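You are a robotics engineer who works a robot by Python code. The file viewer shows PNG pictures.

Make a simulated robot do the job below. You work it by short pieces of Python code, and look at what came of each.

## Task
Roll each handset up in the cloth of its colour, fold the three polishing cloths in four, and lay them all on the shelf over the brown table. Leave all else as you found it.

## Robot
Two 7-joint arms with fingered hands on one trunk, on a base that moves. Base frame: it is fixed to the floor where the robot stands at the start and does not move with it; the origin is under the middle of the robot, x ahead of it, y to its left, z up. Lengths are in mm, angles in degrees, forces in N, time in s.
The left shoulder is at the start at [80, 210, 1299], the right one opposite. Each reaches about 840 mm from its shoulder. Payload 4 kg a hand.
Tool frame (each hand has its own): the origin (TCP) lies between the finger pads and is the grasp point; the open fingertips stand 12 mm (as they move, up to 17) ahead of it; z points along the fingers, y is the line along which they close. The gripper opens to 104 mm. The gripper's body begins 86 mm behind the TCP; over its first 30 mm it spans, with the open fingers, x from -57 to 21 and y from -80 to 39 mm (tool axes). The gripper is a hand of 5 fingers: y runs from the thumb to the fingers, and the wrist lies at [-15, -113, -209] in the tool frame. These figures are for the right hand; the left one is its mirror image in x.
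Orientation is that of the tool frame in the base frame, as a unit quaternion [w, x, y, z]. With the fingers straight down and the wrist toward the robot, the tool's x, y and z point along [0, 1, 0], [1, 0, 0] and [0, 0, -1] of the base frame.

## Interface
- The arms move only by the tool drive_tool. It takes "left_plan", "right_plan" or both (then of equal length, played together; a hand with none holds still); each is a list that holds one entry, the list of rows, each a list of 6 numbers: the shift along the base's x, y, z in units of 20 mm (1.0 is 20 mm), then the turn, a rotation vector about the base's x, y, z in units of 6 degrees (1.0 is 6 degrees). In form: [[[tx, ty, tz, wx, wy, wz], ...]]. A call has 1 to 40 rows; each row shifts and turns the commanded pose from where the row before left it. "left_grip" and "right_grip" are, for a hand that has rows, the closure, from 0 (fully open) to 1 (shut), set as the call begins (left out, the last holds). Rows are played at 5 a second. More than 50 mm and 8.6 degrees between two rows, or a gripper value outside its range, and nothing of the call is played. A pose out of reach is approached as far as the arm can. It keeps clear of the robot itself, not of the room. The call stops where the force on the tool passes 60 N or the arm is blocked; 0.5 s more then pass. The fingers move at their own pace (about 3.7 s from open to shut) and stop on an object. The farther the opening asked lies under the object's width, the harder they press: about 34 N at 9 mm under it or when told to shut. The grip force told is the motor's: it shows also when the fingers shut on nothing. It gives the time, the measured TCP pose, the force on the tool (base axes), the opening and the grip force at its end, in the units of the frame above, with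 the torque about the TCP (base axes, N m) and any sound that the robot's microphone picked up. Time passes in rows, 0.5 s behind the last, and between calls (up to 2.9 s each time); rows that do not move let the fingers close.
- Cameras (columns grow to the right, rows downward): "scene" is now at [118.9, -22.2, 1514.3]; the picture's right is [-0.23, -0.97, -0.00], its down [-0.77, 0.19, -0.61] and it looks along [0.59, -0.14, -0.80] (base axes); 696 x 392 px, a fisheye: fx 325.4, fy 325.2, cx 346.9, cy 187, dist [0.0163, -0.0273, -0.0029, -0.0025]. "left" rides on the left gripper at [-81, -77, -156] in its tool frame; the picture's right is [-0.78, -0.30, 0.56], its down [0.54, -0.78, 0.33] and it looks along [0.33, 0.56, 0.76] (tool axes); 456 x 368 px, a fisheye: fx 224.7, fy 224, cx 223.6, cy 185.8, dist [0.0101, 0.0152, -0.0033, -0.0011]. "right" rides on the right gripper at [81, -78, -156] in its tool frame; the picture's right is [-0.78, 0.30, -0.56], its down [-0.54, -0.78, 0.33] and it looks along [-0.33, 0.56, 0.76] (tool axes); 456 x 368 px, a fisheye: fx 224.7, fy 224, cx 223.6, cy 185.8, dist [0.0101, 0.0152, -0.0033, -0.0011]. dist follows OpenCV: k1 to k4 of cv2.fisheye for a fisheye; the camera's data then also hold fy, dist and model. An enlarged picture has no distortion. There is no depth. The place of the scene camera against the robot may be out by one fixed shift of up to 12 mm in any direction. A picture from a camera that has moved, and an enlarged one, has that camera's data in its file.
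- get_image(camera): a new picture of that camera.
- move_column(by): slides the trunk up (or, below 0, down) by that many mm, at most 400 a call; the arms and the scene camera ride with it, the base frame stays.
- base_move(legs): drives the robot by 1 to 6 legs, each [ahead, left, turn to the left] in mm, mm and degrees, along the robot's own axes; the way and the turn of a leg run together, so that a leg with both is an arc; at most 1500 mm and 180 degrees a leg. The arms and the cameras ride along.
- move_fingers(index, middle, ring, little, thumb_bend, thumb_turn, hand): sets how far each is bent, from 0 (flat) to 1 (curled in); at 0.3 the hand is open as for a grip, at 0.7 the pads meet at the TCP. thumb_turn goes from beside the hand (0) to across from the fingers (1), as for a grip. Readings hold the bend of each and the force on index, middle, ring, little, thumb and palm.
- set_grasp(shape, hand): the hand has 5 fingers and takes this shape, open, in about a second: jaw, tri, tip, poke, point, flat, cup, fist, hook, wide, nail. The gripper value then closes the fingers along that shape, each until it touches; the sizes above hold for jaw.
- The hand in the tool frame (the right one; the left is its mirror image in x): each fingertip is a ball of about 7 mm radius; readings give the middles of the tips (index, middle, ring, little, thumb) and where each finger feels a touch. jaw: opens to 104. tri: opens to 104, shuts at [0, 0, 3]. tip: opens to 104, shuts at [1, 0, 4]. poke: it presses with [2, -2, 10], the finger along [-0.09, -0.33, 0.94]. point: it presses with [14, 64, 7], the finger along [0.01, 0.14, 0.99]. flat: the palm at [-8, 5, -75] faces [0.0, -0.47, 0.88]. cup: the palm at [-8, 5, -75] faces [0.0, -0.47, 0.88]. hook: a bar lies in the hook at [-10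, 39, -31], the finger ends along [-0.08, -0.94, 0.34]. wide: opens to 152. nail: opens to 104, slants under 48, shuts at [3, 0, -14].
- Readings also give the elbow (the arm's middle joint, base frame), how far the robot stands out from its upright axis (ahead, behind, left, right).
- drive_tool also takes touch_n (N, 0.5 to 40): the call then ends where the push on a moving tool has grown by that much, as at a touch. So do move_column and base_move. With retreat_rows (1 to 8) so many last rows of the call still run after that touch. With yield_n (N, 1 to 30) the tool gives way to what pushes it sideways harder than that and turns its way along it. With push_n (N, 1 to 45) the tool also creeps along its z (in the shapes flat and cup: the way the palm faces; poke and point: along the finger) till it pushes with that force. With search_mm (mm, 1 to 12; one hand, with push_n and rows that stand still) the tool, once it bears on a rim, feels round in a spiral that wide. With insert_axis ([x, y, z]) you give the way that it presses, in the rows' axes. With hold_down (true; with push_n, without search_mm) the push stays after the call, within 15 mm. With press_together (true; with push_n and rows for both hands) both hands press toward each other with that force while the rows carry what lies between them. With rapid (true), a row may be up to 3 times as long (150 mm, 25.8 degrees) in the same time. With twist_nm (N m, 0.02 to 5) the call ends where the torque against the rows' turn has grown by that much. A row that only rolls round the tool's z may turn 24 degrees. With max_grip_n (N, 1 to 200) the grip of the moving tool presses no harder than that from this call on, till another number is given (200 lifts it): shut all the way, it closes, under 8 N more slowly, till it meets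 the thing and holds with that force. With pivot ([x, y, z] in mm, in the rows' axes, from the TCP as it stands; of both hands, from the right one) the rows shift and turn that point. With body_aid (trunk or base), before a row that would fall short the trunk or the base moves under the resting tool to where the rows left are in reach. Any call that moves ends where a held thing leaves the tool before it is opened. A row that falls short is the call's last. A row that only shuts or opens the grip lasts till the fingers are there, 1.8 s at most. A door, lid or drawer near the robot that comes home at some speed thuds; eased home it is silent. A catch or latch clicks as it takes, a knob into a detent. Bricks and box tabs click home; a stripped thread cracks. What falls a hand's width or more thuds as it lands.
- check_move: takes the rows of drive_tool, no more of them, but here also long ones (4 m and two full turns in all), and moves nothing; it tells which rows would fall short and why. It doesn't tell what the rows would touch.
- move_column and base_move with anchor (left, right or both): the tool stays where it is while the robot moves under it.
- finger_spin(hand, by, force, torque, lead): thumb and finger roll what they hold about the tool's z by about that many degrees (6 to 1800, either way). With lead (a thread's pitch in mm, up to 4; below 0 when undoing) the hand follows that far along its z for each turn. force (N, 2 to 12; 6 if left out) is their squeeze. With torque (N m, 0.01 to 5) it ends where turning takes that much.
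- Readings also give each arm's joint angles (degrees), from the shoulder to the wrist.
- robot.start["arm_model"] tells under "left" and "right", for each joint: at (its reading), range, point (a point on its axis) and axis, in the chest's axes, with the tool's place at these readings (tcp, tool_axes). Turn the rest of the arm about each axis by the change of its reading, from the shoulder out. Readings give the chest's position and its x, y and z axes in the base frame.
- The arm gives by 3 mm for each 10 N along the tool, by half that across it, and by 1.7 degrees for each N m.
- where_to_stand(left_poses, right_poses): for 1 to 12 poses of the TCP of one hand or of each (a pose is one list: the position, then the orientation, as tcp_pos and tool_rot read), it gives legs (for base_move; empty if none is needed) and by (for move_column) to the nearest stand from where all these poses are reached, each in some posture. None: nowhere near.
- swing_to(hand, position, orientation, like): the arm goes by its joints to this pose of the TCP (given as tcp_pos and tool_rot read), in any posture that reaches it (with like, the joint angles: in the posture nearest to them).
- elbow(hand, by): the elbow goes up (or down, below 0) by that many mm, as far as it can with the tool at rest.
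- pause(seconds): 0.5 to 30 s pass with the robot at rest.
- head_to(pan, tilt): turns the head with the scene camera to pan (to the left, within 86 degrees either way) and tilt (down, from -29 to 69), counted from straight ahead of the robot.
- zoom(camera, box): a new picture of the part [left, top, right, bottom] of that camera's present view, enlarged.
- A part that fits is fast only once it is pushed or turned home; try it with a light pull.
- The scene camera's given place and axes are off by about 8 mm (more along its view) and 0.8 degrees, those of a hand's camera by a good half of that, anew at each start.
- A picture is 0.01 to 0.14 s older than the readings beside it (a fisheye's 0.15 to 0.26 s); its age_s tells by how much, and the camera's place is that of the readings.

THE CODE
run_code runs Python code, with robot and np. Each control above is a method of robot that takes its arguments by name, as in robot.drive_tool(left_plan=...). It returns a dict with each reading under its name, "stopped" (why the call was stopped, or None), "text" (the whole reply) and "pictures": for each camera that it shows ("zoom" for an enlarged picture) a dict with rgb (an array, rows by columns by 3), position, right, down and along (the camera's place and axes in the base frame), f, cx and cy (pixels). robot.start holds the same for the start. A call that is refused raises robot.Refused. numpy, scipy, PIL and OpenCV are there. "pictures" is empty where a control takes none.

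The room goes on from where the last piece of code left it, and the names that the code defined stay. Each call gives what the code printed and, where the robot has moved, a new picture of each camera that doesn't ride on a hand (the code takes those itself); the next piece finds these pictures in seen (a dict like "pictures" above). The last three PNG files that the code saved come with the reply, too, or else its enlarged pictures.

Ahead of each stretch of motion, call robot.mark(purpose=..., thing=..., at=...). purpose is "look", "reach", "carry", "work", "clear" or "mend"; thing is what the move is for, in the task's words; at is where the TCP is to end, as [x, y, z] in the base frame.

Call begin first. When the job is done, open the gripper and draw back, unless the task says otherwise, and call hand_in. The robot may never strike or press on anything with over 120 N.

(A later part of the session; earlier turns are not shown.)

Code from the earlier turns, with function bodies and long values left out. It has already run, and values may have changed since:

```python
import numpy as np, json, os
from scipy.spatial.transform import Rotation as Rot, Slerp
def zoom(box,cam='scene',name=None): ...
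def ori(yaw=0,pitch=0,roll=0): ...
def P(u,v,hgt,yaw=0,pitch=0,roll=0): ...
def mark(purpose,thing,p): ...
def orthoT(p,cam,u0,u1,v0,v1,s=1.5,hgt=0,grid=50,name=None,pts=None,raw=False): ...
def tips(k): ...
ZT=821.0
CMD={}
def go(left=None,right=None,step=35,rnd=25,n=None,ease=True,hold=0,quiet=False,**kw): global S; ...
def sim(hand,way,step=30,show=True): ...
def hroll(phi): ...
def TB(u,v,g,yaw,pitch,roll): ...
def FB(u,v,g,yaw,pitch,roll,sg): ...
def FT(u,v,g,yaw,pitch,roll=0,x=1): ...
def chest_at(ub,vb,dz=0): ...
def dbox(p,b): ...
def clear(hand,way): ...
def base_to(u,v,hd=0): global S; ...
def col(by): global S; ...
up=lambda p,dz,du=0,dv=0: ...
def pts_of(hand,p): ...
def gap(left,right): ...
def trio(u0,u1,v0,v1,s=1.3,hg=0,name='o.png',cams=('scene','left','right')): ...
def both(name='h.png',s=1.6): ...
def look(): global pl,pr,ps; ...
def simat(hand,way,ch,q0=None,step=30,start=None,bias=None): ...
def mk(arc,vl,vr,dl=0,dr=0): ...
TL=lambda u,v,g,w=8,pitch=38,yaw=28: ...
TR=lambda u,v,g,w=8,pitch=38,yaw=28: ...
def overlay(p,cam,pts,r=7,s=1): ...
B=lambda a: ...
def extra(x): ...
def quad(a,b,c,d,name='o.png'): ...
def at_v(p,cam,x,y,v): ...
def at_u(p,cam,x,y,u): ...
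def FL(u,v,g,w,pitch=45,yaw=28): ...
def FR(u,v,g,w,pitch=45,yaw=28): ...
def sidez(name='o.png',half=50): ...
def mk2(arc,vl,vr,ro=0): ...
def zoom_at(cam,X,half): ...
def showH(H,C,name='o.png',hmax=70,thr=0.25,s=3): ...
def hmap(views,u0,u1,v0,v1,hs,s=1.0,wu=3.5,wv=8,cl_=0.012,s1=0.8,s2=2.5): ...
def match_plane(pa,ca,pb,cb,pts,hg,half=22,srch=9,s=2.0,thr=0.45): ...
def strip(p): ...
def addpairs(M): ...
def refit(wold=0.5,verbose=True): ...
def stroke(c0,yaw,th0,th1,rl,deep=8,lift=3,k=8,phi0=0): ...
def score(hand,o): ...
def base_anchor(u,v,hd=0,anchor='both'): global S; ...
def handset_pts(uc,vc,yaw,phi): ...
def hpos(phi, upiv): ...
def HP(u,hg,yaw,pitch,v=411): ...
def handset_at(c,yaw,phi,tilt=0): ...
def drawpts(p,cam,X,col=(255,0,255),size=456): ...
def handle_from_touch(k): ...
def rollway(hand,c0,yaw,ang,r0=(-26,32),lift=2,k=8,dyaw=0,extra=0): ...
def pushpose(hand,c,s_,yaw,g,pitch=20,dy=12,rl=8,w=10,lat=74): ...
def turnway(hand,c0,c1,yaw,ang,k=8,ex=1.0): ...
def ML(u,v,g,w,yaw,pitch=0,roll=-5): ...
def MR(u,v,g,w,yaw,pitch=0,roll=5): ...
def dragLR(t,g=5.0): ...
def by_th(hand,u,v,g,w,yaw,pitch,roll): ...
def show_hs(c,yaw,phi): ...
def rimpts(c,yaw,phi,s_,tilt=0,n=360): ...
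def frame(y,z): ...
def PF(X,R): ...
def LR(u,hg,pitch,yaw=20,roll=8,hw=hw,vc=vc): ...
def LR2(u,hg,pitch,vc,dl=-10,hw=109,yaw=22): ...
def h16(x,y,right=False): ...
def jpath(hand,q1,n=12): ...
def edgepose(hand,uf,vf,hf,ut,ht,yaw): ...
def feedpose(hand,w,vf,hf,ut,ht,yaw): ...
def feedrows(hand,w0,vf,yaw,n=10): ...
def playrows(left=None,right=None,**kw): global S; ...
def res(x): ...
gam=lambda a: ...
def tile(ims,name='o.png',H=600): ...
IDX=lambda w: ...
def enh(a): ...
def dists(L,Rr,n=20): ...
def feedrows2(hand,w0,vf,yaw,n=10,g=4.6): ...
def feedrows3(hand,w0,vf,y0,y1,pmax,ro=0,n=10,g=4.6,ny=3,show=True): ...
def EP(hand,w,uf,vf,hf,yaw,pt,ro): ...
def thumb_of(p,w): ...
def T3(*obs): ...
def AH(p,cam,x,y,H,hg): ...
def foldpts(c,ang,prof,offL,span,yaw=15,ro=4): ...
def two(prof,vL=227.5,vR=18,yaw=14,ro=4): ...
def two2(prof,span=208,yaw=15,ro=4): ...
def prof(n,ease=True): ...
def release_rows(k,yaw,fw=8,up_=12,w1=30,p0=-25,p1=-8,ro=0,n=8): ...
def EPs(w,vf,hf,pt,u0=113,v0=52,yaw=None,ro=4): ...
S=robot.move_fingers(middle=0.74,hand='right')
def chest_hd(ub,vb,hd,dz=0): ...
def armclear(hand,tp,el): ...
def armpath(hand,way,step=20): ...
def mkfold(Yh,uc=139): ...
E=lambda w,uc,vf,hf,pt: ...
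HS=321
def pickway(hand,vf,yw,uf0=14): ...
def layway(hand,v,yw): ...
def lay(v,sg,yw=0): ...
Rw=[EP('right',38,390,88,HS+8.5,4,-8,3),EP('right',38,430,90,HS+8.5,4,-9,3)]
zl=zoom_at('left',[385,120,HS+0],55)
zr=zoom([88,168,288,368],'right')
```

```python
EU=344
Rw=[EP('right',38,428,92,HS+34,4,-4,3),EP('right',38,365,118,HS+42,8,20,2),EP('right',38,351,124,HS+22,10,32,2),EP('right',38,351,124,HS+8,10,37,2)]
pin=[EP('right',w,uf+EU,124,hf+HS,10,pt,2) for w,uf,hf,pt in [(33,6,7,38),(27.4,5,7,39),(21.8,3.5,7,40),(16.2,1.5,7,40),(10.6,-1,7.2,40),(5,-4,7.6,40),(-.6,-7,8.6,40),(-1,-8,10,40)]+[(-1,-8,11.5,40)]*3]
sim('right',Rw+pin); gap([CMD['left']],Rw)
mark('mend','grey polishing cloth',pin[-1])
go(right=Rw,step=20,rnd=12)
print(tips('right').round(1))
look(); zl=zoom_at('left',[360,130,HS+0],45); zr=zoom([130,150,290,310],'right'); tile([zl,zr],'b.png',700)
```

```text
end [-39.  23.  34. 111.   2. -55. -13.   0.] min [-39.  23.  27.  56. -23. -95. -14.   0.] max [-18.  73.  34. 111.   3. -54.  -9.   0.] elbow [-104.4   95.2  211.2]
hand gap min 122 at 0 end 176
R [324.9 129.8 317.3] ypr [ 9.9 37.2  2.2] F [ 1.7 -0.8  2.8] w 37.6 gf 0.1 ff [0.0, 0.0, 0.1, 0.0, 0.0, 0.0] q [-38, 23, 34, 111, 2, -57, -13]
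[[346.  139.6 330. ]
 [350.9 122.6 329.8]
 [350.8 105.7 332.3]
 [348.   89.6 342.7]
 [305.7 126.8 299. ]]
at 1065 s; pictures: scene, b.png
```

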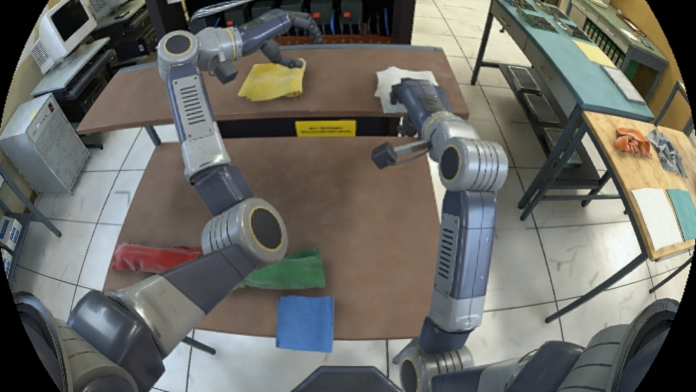

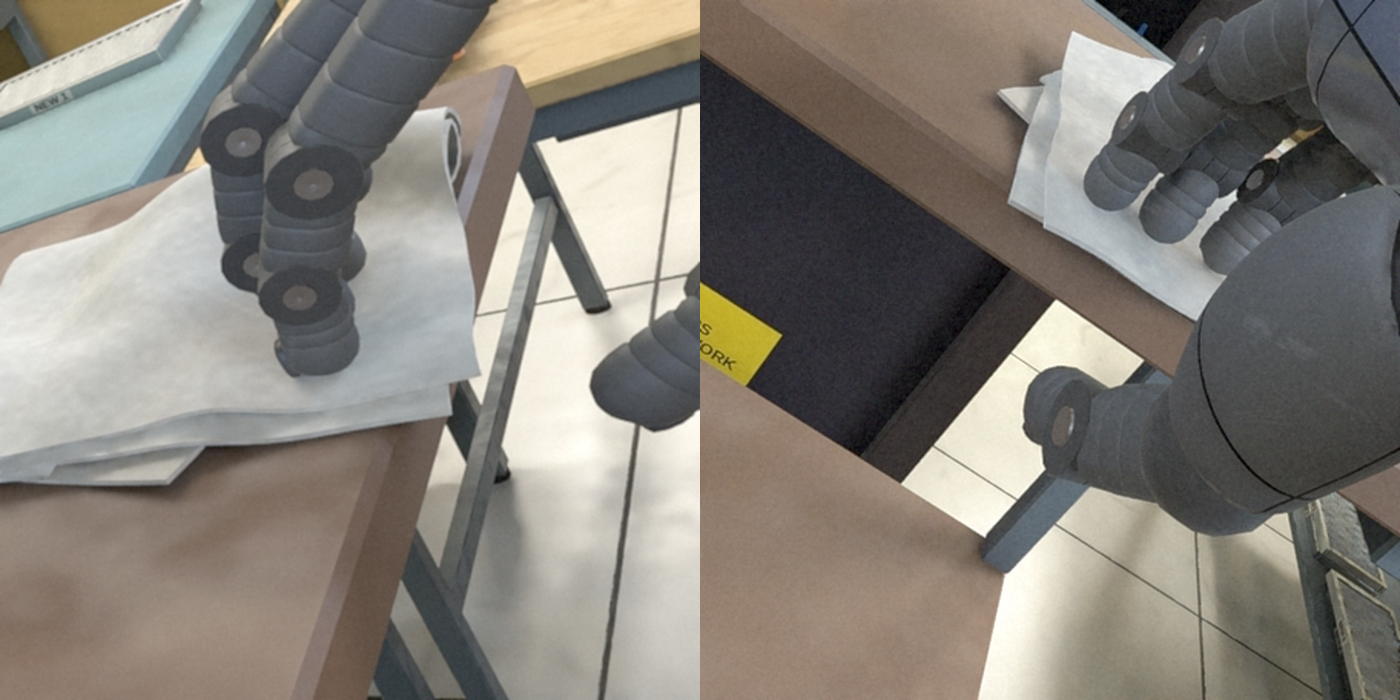

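```python
playrows(right=[EP('right',38,352,124,HS+14,10,38,2),EP('right',38,356,124,HS+13,10,39,2),EP('right',38,356,124,HS+7,10,40,2)])
pin=[EP('right',w,uf+EU,124,hf+HS,10,pt,2) for w,uf,hf,pt in [(33,10,7,41),(27.4,7,7,42),(21.8,4.5,7,43),(16.2,2,7,44),(10.6,-1,7.2,44),(5,-4,7.6,43),(-.6,-7,8.6,42),(-1,-8,10,41)]+[(-1,-8,11.5,40)]*3]
playrows(right=pin,right_grip=1,max_grip_n=9)
print(S['right_fingertips'])
look(); zl=zoom_at('left',[350,130,HS+0],45); zr=zoom([130,150,290,310],'right'); tile([zl,zr],'b.png',700)
```

```text
R [329.9 130.  315.4] ypr [ 9.9 40.1  2.2] F [0.2 0.  6.5] w 38.4 gf 0.1 ff [0.0, 0.1, 0.0, 0.0, 0.0, 0.0] q [-38, 21, 34, 110, 4, -51, -13]
R [325.4 132.9 331.3] ypr [ 9.8 39.9  1.9] F [ 2.3 -0.9  2.4] w 0.0 gf 9.0 ff [0.0, 0.0, 0.1, 0.0, 0.1, 0.1] q [-40, 24, 36, 112, 1, -55, -13]
[[6.0, 9.3, 5.6], [-10.7, 7.2, 6.1], [-26.8, 1.0, 0.7], [-43.5, 2.2, -12.2], [0.9, -7.1, 3.9]]
at 1069 s; pictures: scene, b.png
```

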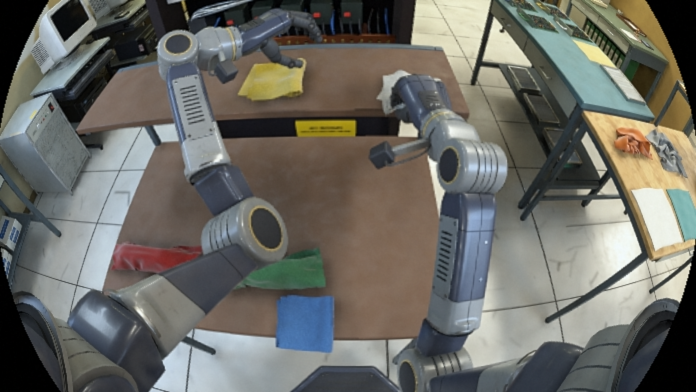

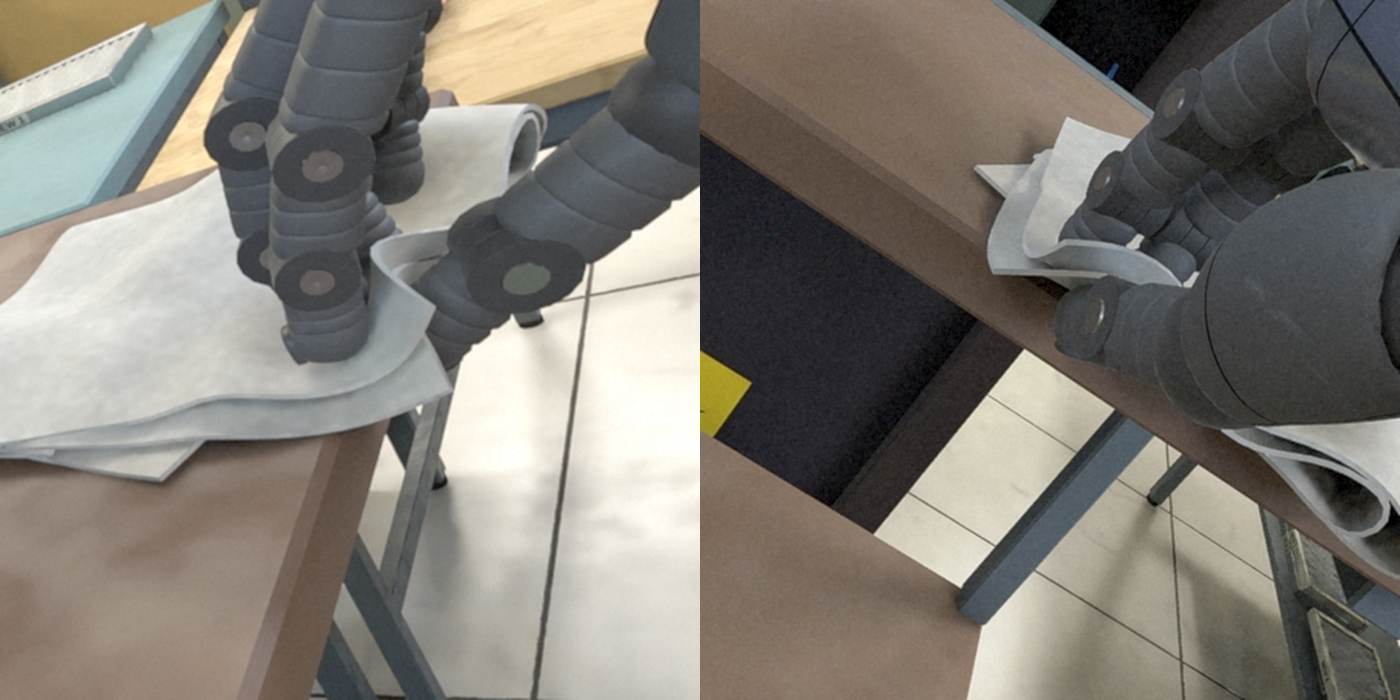

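```python
def PX(u,v,h_,yaw,pt,rx): return (np.array([u,v,ZT+h_],float),Rot.from_euler('x',rx,degrees=True)*ori(yaw,pt,0))
Rw=[PX(330,127,HS+38,9,46,12),PX(346,100,HS+76,6,54,30)]
sim('right',Rw); gap([CMD['left']],Rw)
mark('mend','grey polishing cloth',Rw[-1])
go(right=Rw,step=14)
look(); both(); zl=zoom_at('left',[390,110,HS+20],55); zr=zoom([60,120,280,340],'right'); zs=zoom([355,40,455,130],'scene'); tile([zl,zr,zs],'b.png',620)
```

```text
end [-43.  23.  45. 111.   9. -36.   7.   0.] min [-43.  22.  36. 111.   2. -55. -14.   0.] max [-40.  24.  45. 113.   9. -36.   7.   0.] elbow [-111.9  103.8  211.9]
hand gap min 169 at 0 end 205
R [345.9  99.7 395.6] ypr [-30.8  47.   46.4] F [-1.9  0.2  0.9] w 0.0 gf 8.9 ff [0.0, 0.0, 0.0, 0.0, 0.0, 0.0] q [-43, 22, 44, 112, 8, -36, 8]
at 1072 s; pictures: scene, h.png, b.png
```

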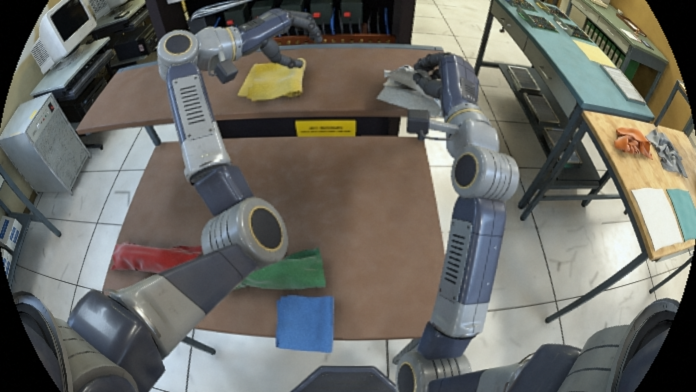

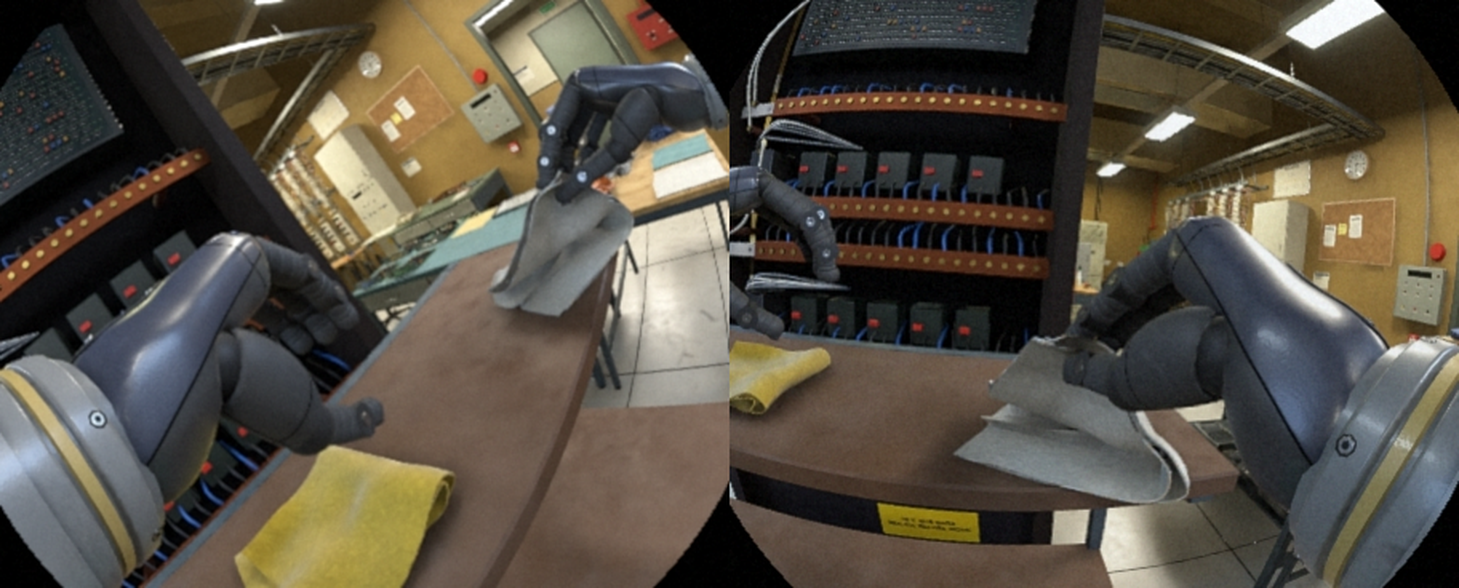

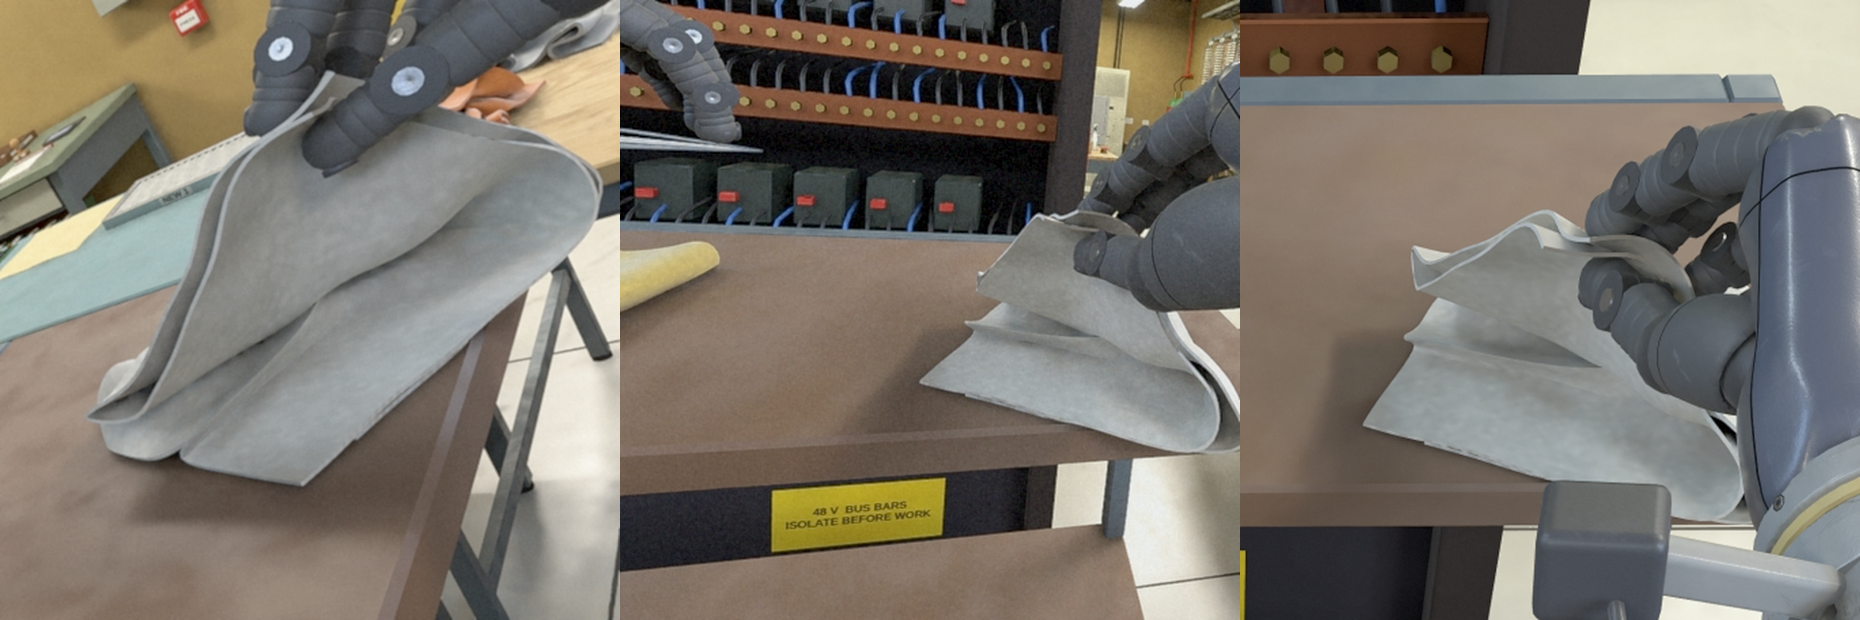

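```python
c3=T3((zl,'left',305,485,620),(zr,'right',920-620,382,620),(zs,'scene',1363-1240,427,620)); print('c3',c3)
print('c4',T3((zr,'right',965-620,396,620),(zs,'scene',1424-1240,444,620),(zl,'left',355,440,620)))
print('pleat',T3((zl,'left',183,455,620),(zr,'right',965-620,321,620),(zs,'scene',1405-1240,337,620)))
print('top far corner',T3((zl,'left',88,416,620),(zr,'right',977-620,273,620),(zs,'scene',1411-1240,248,620)))
for yw in (20,35,50):
    Lw=[P(375,250,HS+70,-40,20,-3),EP('left',38,378,166,HS+30,yw,-2,3),EP('left',38,375,160,HS+7,yw,-3,3),EP('left',38,343,158,HS+7,yw,-3,3)]
    print(yw); sim('left',Lw); gap(Lw,[CMD['right']])
```

```text
c3 (array([365.4, 172.2, 321.2]), array([0.2, 0.6, 0.7]))
c4 (array([358. , 152.2, 319.7]), array([0.9, 0.9, 0.5]))
pleat (array([403.1, 157.2, 329.2]), array([1.2, 1.3, 0.2]))
top far corner (array([427.8, 154.3, 347.3]), array([0.1, 0.9, 1. ]))
20
end [-39.  63.  17.  70. -16. -96.   0.   0.] min [-39.  60.  17.  63. -16. -96. -59.   0.] max [-15.  68.  39.  78.  37. -85.   0.   0.] elbow [ 19.6 275.9 338.9]
hand gap min 24 at 30 end 24
35
end [-35.  64.  17.  69.  -6. -98. -14.   0.] min [-35.  60.  17.  61.  -6. -98. -59.   0.] max [-15.  69.  39.  78.  37. -85. -14.   0.] elbow [ 31.9 288.9 341.9]
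hand gap min 20 at 30 end 20
50
end [ -30.   66.   17.   64.    3. -100.  -29.    0.] min [ -30.   60.   17.   55.    3. -100.  -59.    0.] max [-15.  72.  39.  78.  37. -85. -29.   0.] elbow [ 46.9 301.7 351.6]
hand gap min 29 at 30 end 29
at 1072 s; pictures: none, as the robot has not moved
```

```python
Rw=[PX(346,82,HS+84,4,56,36)]
Lw=[P(385,265,HS+65,-48,22,-3),EP('left',30,376,172,HS+28,48,-2,3),EP('left',30,374,158,HS+16,48,-3,3)]
L2=[EP('left',30,374,158,HS+7,48,-3,3),EP('left',30,340,158,HS+7,40,-3,3)]
sim('right',Rw); sim('left',Lw+L2); gap(Lw,Rw); gap(Lw+L2,Rw)
mark('mend','grey polishing cloth',Lw[-1])
go(left=Lw,right=Rw,step=20,left_grip=1-30/104)
print(tips('left').round(1))
look(); both(); zs=zoom([345,40,455,130],'scene'); tile([zs],'b.png',700)
```

```text
end [-44.  24.  47. 112.   7. -35.  14.   0.] min [-44.  23.  44. 111.   7. -36.   8.   0.] max [-42.  24.  47. 112.   8. -35.  14.   0.] elbow [-111.5  106.3  212.6]
end [-32.  64.  15.  67.  -1. -98. -18.   0.] min [-32.  60.  15.  54.  -1. -98. -59.   0.] max [-15.  71.  39.  72.  37. -85. -18.   0.] elbow [ 38.7 297.1 343.5]
hand gap min 56 at 30 end 56
hand gap min 18 at 30 end 18
L [350.3 167.5 343.6] ypr [-48.  -3.  -3.] F [ 0.4  0.2 -0.2] w 29.6 gf 0.0 ff [0.1, 0.0, 0.0, 0.0, 0.0, 0.0] q [-27, 71, 15, 55, 4, -96, -27]
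R [345.3  81.2 403.2] ypr [-38.6  43.6  53.8] F [ 0.5 -0.5 -0.2] w 0.0 gf 9.5 ff [0.1, 0.0, 0.0, 0.0, 0.1, 0.0] q [-44, 23, 47, 112, 6, -35, 14]
[[360.1 146.6 339.8]
 [372.1 158.5 338.2]
 [386.  169.4 341.5]
 [397.9 177.6 352.7]
 [334.9 184.1 341.7]]
at 1076 s; pictures: scene, h.png, b.png
```

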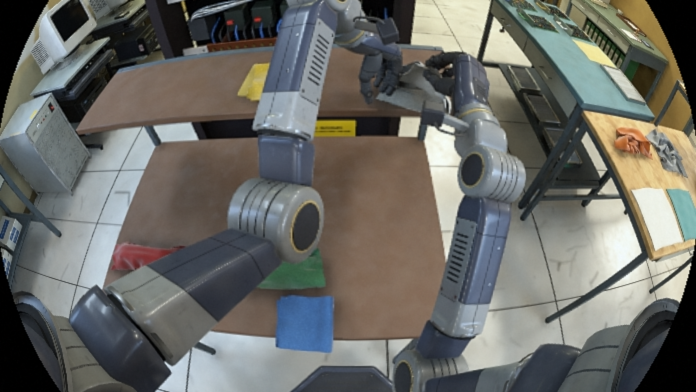

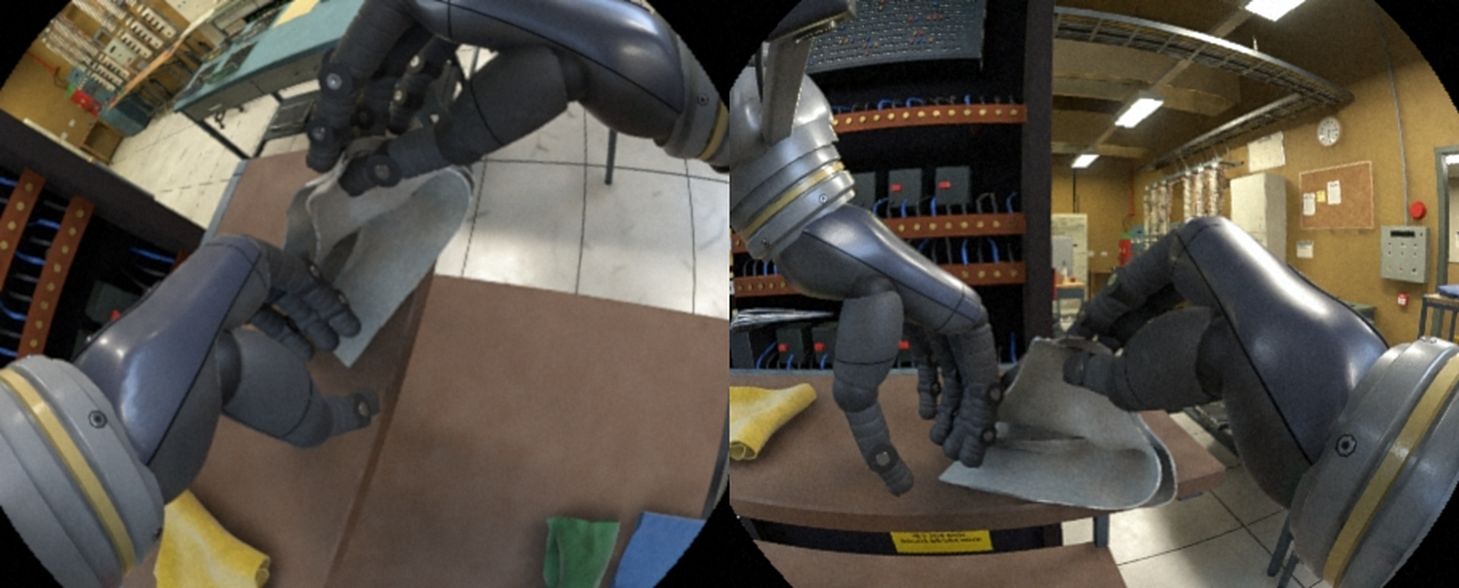

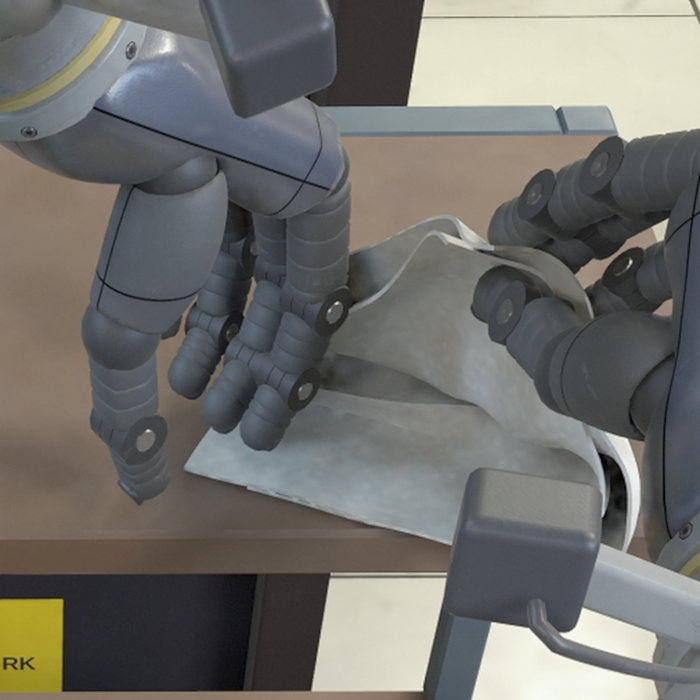

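```python
L2=[EP('left',30,380,153,HS+13,48,-3,3),EP('left',30,380,153,HS+6,48,-3,3)]
L3=[EP('left',30,350,160,HS+6,48,-3,3)]
gap(L2+L3,[CMD['right']])
go(left=L2,n=3,rnd=3)
go(left=L3,n=5)
look(); both(); zs=zoom([345,40,455,130],'scene'); zr=zoom([110,190,290,340],'right'); tile([zs,zr],'b.png',700)
```

```text
hand gap min 35 at 30 end 35
L [355.9 162.5 334.1] ypr [-48.   -3.1  -2.9] F [-0.3 -0.5 -0.6] w 30.0 gf 0.1 ff [0.0, 0.0, 0.0, 0.0, 0.1, 0.0] q [-27, 71, 15, 53, 4, -94, -27]
L [326.  169.9 334. ] ypr [-48.  -3.  -3.] F [ 0.9 -0.5 -0.3] w 30.0 gf 0.1 ff [0.0, 0.1, 0.0, 0.1, 0.0, 0.1] q [-30, 66, 16, 64, 3, -99, -26]
at 1078 s; pictures: scene, h.png, b.png
```

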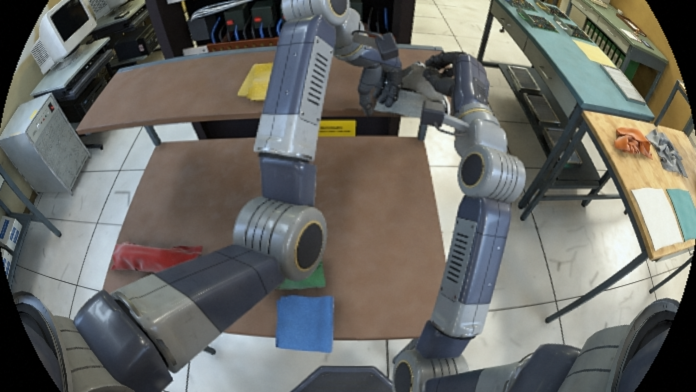

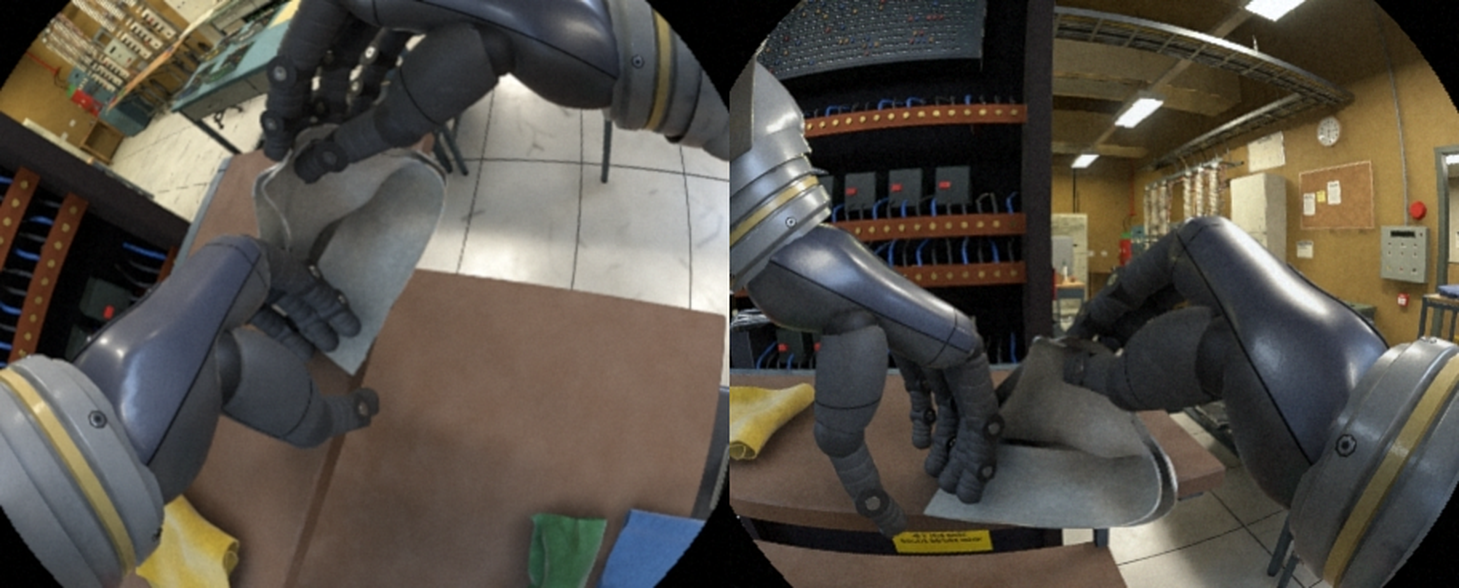

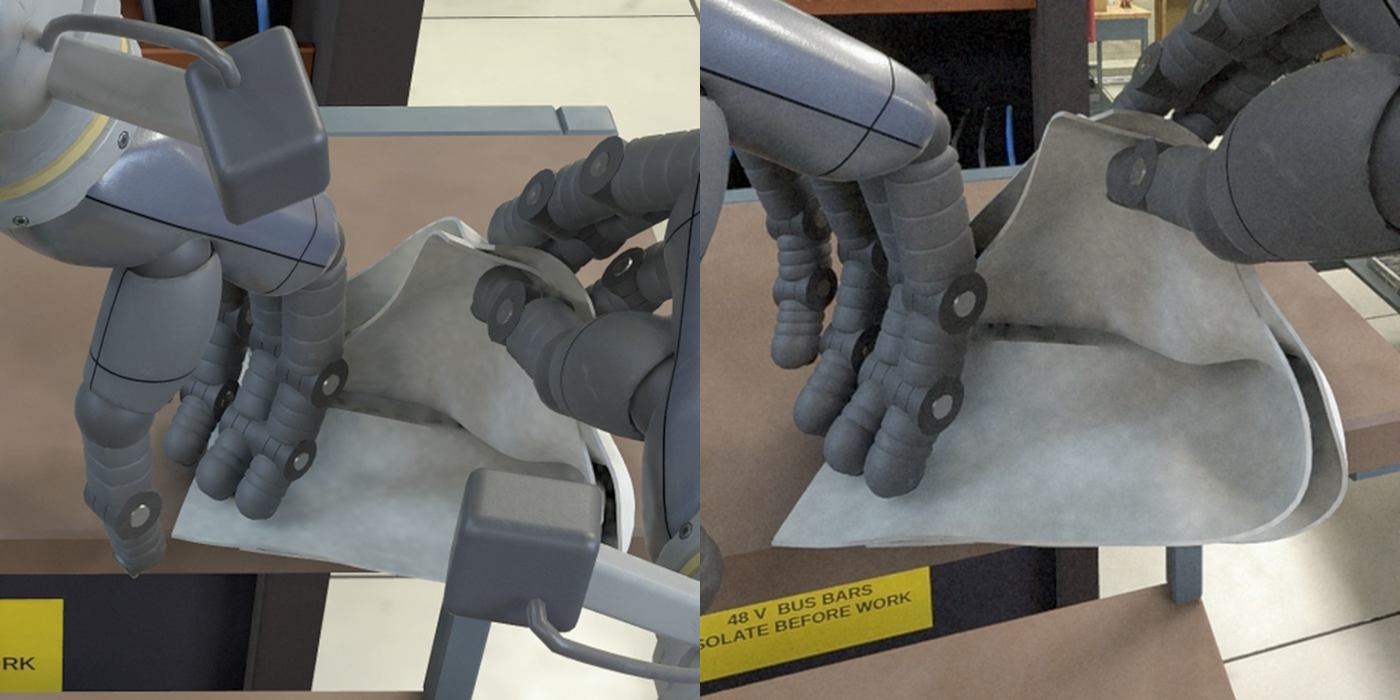

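```python
Lw=[EP('left',30,352,166,HS+25,48,-1,3),P(395,235,HS+50,-62,18,-3)]
sim('left',Lw); gap(Lw,[CMD['right']])
mark('look','grey polishing cloth',Lw[-1])
go(left=Lw,step=25)
look(); both(); zl=zoom_at('left',[385,125,HS+15],55); zs=zoom([355,55,445,130],'scene'); zr=zoom([120,210,260,330],'right'); tile([zl],'a.png',900); tile([zs,zr],'b.png',700)
```

```text
end [-16.  71.  27.  53.  23. -93. -54.   0.] min [-29.  66.  16.  53.   3. -99. -54.   0.] max [-16.  71.  27.  64.  23. -93. -27.   0.] elbow [ 84.6 355.1 376.5]
hand gap min 35 at 0 end 135
L [393.7 235.7 372.8] ypr [-62.   18.2  -3. ] F [ 0.6 -1.3 -1.1] w 30.0 gf 0.0 ff [0.0, 0.1, 0.1, 0.1, 0.0, 0.0] q [-16, 70, 26, 55, 24, -94, -53]
at 1080 s; pictures: scene, h.png, a.png, b.png
```

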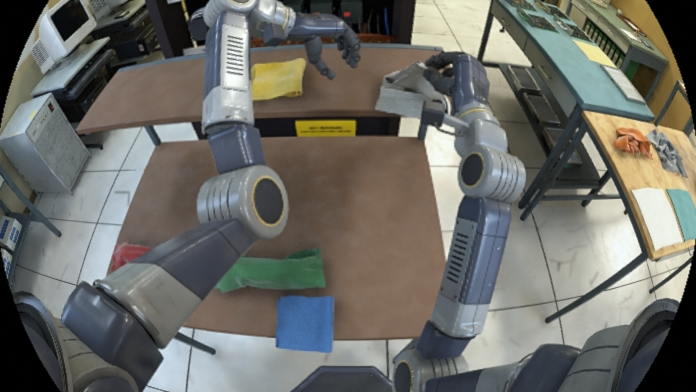

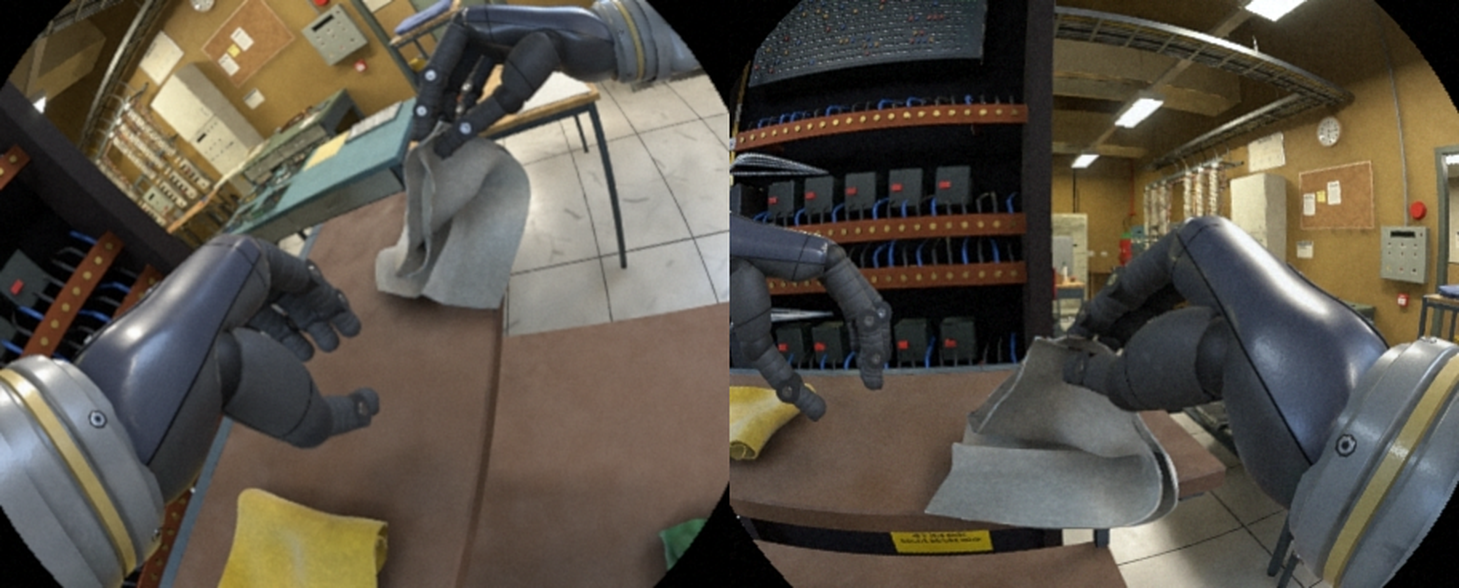

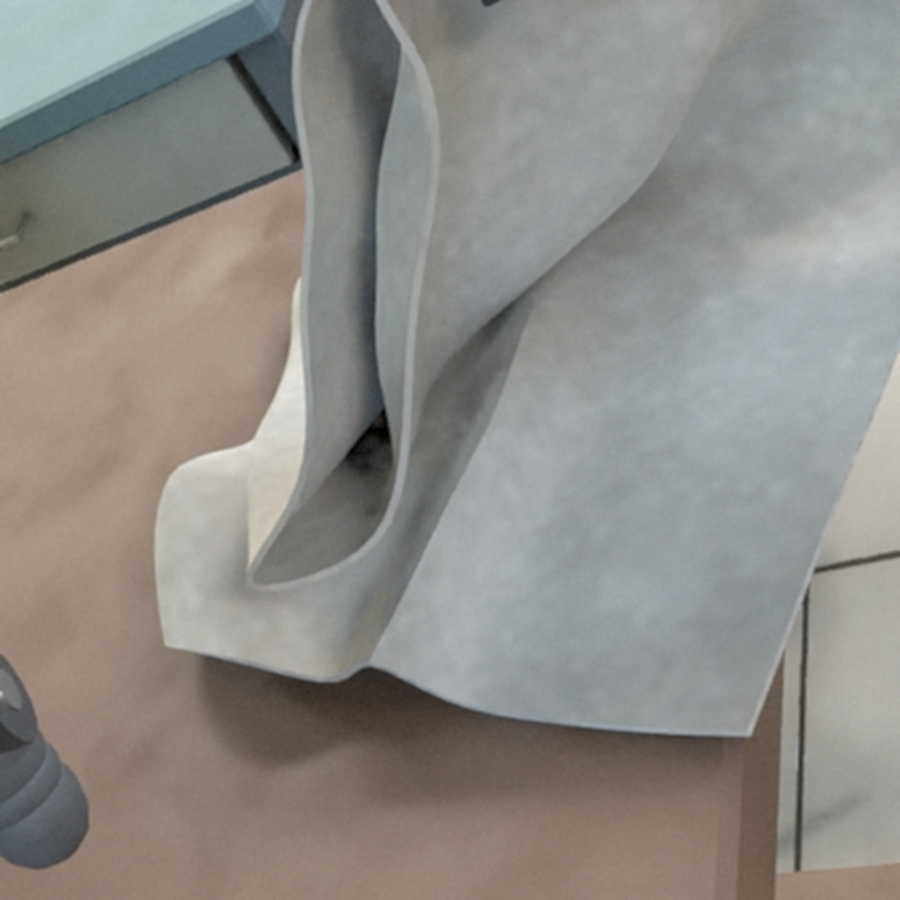

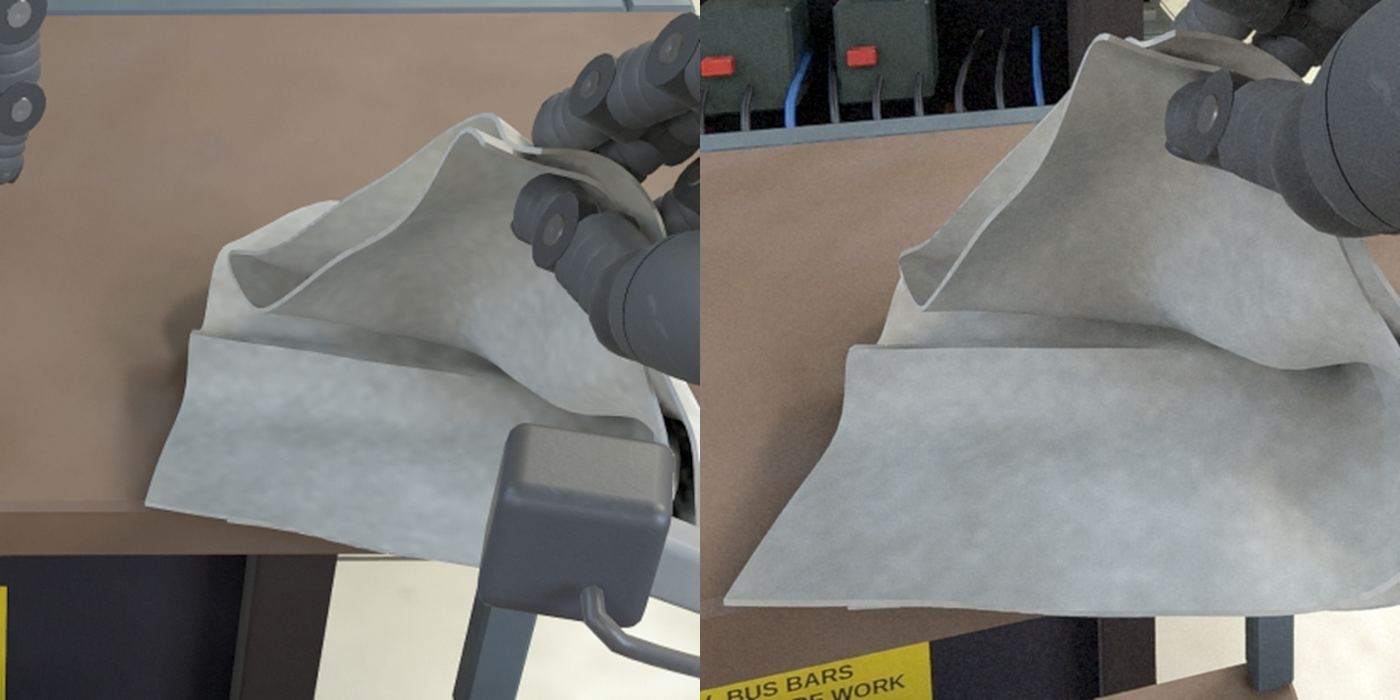

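```python
print('c3',T3((zl,'left',751,735,900),(zs,'scene',145,504,700),(zr,'right',725-700,603,700)))
print('c4',T3((zs,'scene',228,521,700),(zr,'right',848-700,608,700)))
print('ridge',T3((zl,'left',368,666,900),(zs,'scene',191,332,700),(zr,'right',849-700,347,700)))
print('far',T3((zl,'left',165,647,900),(zs,'scene',219,251,700)))
print('top spine corner',T3((zl,'left',250,582,900),(zs,'scene',231,252,700),(zr,'right',901-700,258,700)))
print('top near corners',T3((zs,'scene',470,131,700),(zr,'right',1097-700,35,700)))
print('crease',AH(zr,'right',1340-700,595,700,HS+3))
```

```text
c3 (array([333.5, 176.9, 322. ]), array([0.4, 0.9, 1. ]))
c4 (array([330.7, 156.4, 318.5]), array([1., 1.]))
ridge (array([386.4, 163.5, 334.9]), array([0.2, 0.5, 0.4]))
far (array([424.5, 153.7, 335.9]), array([2.2, 2.2]))
top spine corner (array([402.6, 152.9, 347.4]), array([0.3, 0.8, 0.6]))
top near corners (array([351.4, 108.1, 413.3]), array([1.4, 1.4]))
crease [304.  73. 324.]
at 1080 s; pictures: none, as the robot has not moved
```

```python
Rw=[PX(364,108,HS+74,-4,60,22),PX(372,133,HS+46,-8,58,6),PX(362,140,HS+28,-8,48,0),PX(346,141,HS+20,-8,40,0)]
sim('right',Rw); gap([CMD['left']],Rw)
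mark('mend','grey polishing cloth',Rw[-1])
go(right=Rw,step=12,rnd=12)
look(); both(); zl=zoom_at('left',[385,125,HS+15],60); zs=zoom([355,55,455,135],'scene'); zr=zoom([110,130,270,290],'right'); tile([zl,zs,zr],'b.png',620)
```

```text
end [-63.  38.  52. 104. -41. -47.   5.   0.] min [-64.  24.  47. 100. -46. -47.   5.   0.] max [-44.  38.  56. 112.   7. -23.  20.   0.] elbow [-114.4  183.3  247.9]
hand gap min 64 at 24 end 68
R [344.9 141.3 339.5] ypr [-8.1 39.8 -0.1] F [ 1.2 -1.9  0.3] w 0.0 gf 9.0 ff [0.0, 0.0, 0.1, 0.0, 0.0, 0.0] q [-65, 38, 54, 104, -42, -47, 4]
at 1085 s; pictures: scene, h.png, b.png
```

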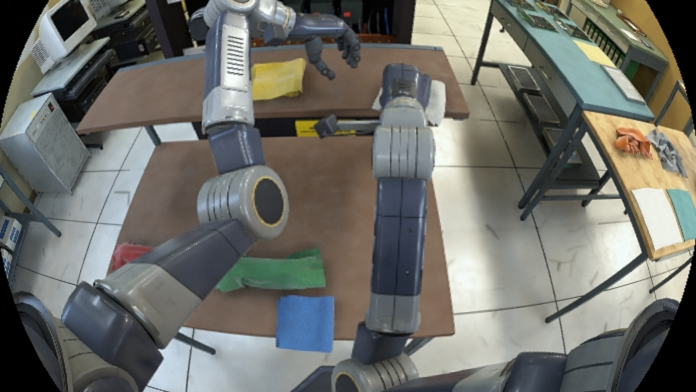

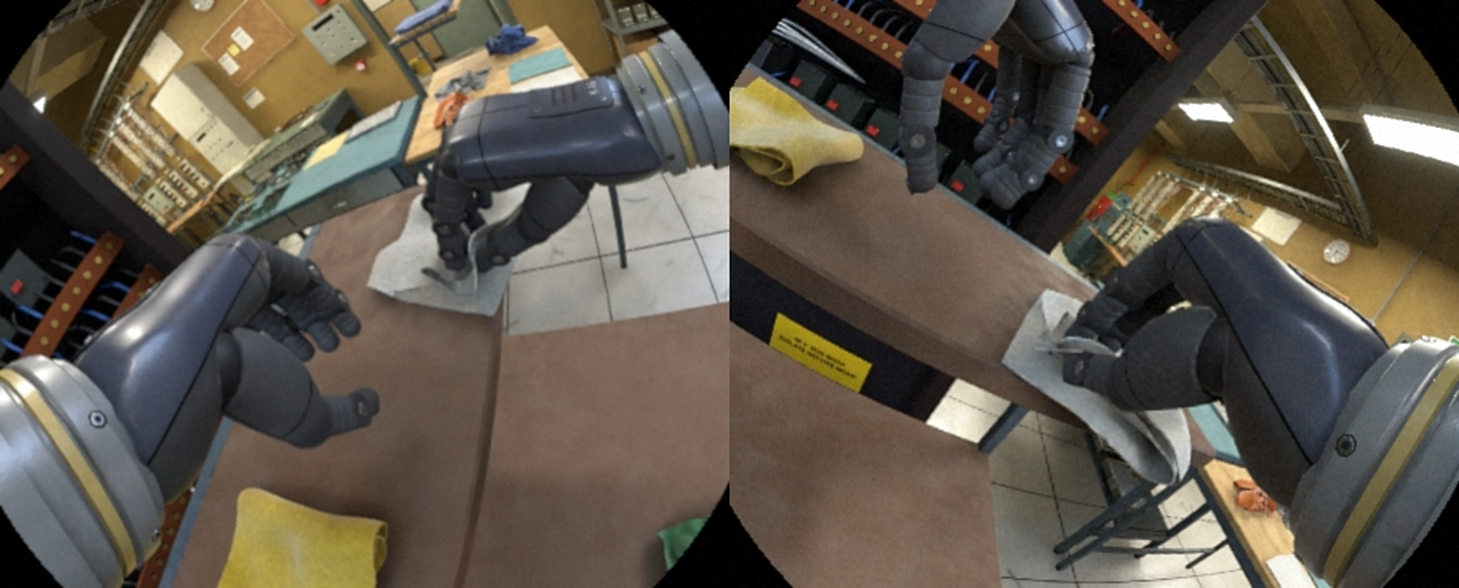

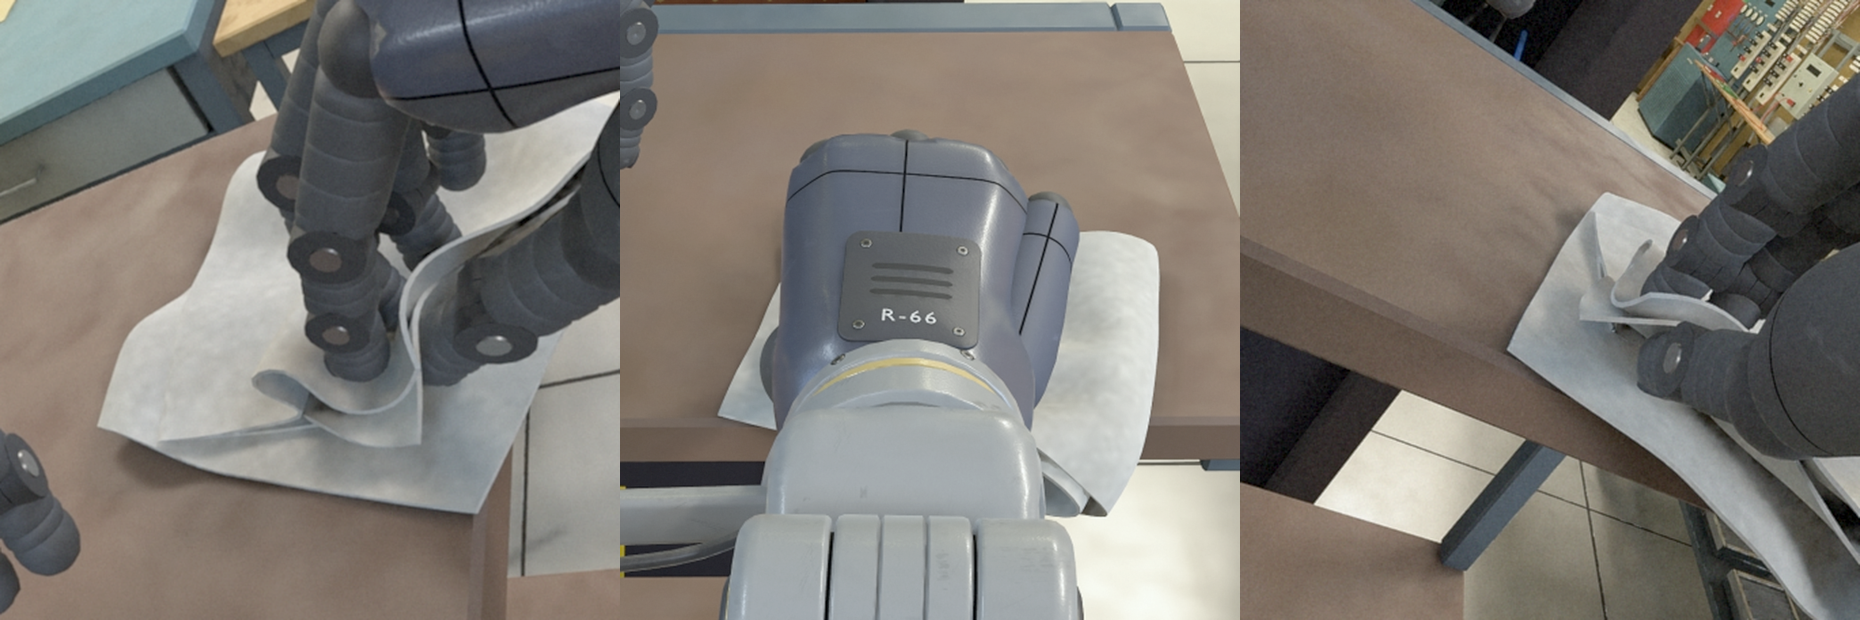

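```python
print('c2',T3((zl,'left',421,443,620),(zr,'right',1580-1240,320,620)))
print('c3',T3((zl,'left',476,513,620),(zr,'right',1508-1240,349,620),(zs,'scene',719-620,415,620)))
print('low far',T3((zl,'left',98,428,620),(zr,'right',1605-1240,192,620)))
print('top far',T3((zl,'left',158,441,620),(zr,'right',1596-1240,212,620)))
print('loop',T3((zl,'left',254,380,620),(zr,'right',1650-1240,241,620)))
print('crease near',AH(zs,'scene',1103-620,515,620,HS-8),'far',AH(zs,'scene',1150-620,240,620,HS+8))
print(tips('right').round(1))
```

```text
c2 (array([347.4, 165.6, 328.6]), array([0., 0.]))
c3 (array([336.6, 181.7, 321.7]), array([0.5, 1.5, 1.3]))
low far (array([447. , 138.7, 328.2]), array([0.6, 0.6]))
top far (array([423.8, 147. , 327.3]), array([0.2, 0.2]))
loop (array([387.2, 144.3, 340.1]), array([1., 1.]))
crease near [300.5  65.2 313. ] far [418.5  33.8 329. ]
[[356.3 145.7 341.1]
 [352.4 128.4 340.9]
 [341.1 114.7 339.2]
 [332.6  99.1 350.3]
 [341.9 141.8 332.2]]
at 1085 s; pictures: none, as the robot has not moved
```

```python
go(right=[PX(337,147,HS+19,-14,38,0)],n=3)
t=tips('right')[4]; Rw=[]
for i,(du,dh,pt) in enumerate([(-1,0,37),(-4,0,35),(-9,0,33),(-15,0,31),(-22,1,29),(-29,3,27),(-34,8,25),(-36,16,22)]):
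    w=min(5.6*i,26); R=ori(-14,pt,0); Rw.append((t+[du*0.97,-du*0.24,dh+ZT]-R.apply([0,-w/2-7.5,3]),R))
mark('mend','grey polishing cloth',Rw[-1])
playrows(right=Rw,right_grip=1-26/104)
look(); both(); zl=zoom_at('left',[385,115,HS+10],60); zs=zoom([355,55,455,135],'scene'); zr=zoom([110,130,270,290],'right'); tile([zl,zs,zr],'b.png',620)
```

```text
R [336.1 147.3 338.8] ypr [-14.1  37.8   0. ] F [1.8 1.6 0.9] w 0.0 gf 9.2 ff [0.0, 0.1, 0.1, 0.0, 0.1, 0.1] q [-70, 42, 56, 102, -56, -48, 14]
R [314.2 152.7 356.6] ypr [-13.9  21.9   0. ] F [ 1.2 -1.3 -0.8] w 25.8 gf 0.0 ff [0.0, 0.0, 0.0, 0.0, 0.0, 0.0] q [-66, 57, 53, 102, -58, -68, 1]
at 1089 s; pictures: scene, h.png, b.png
```

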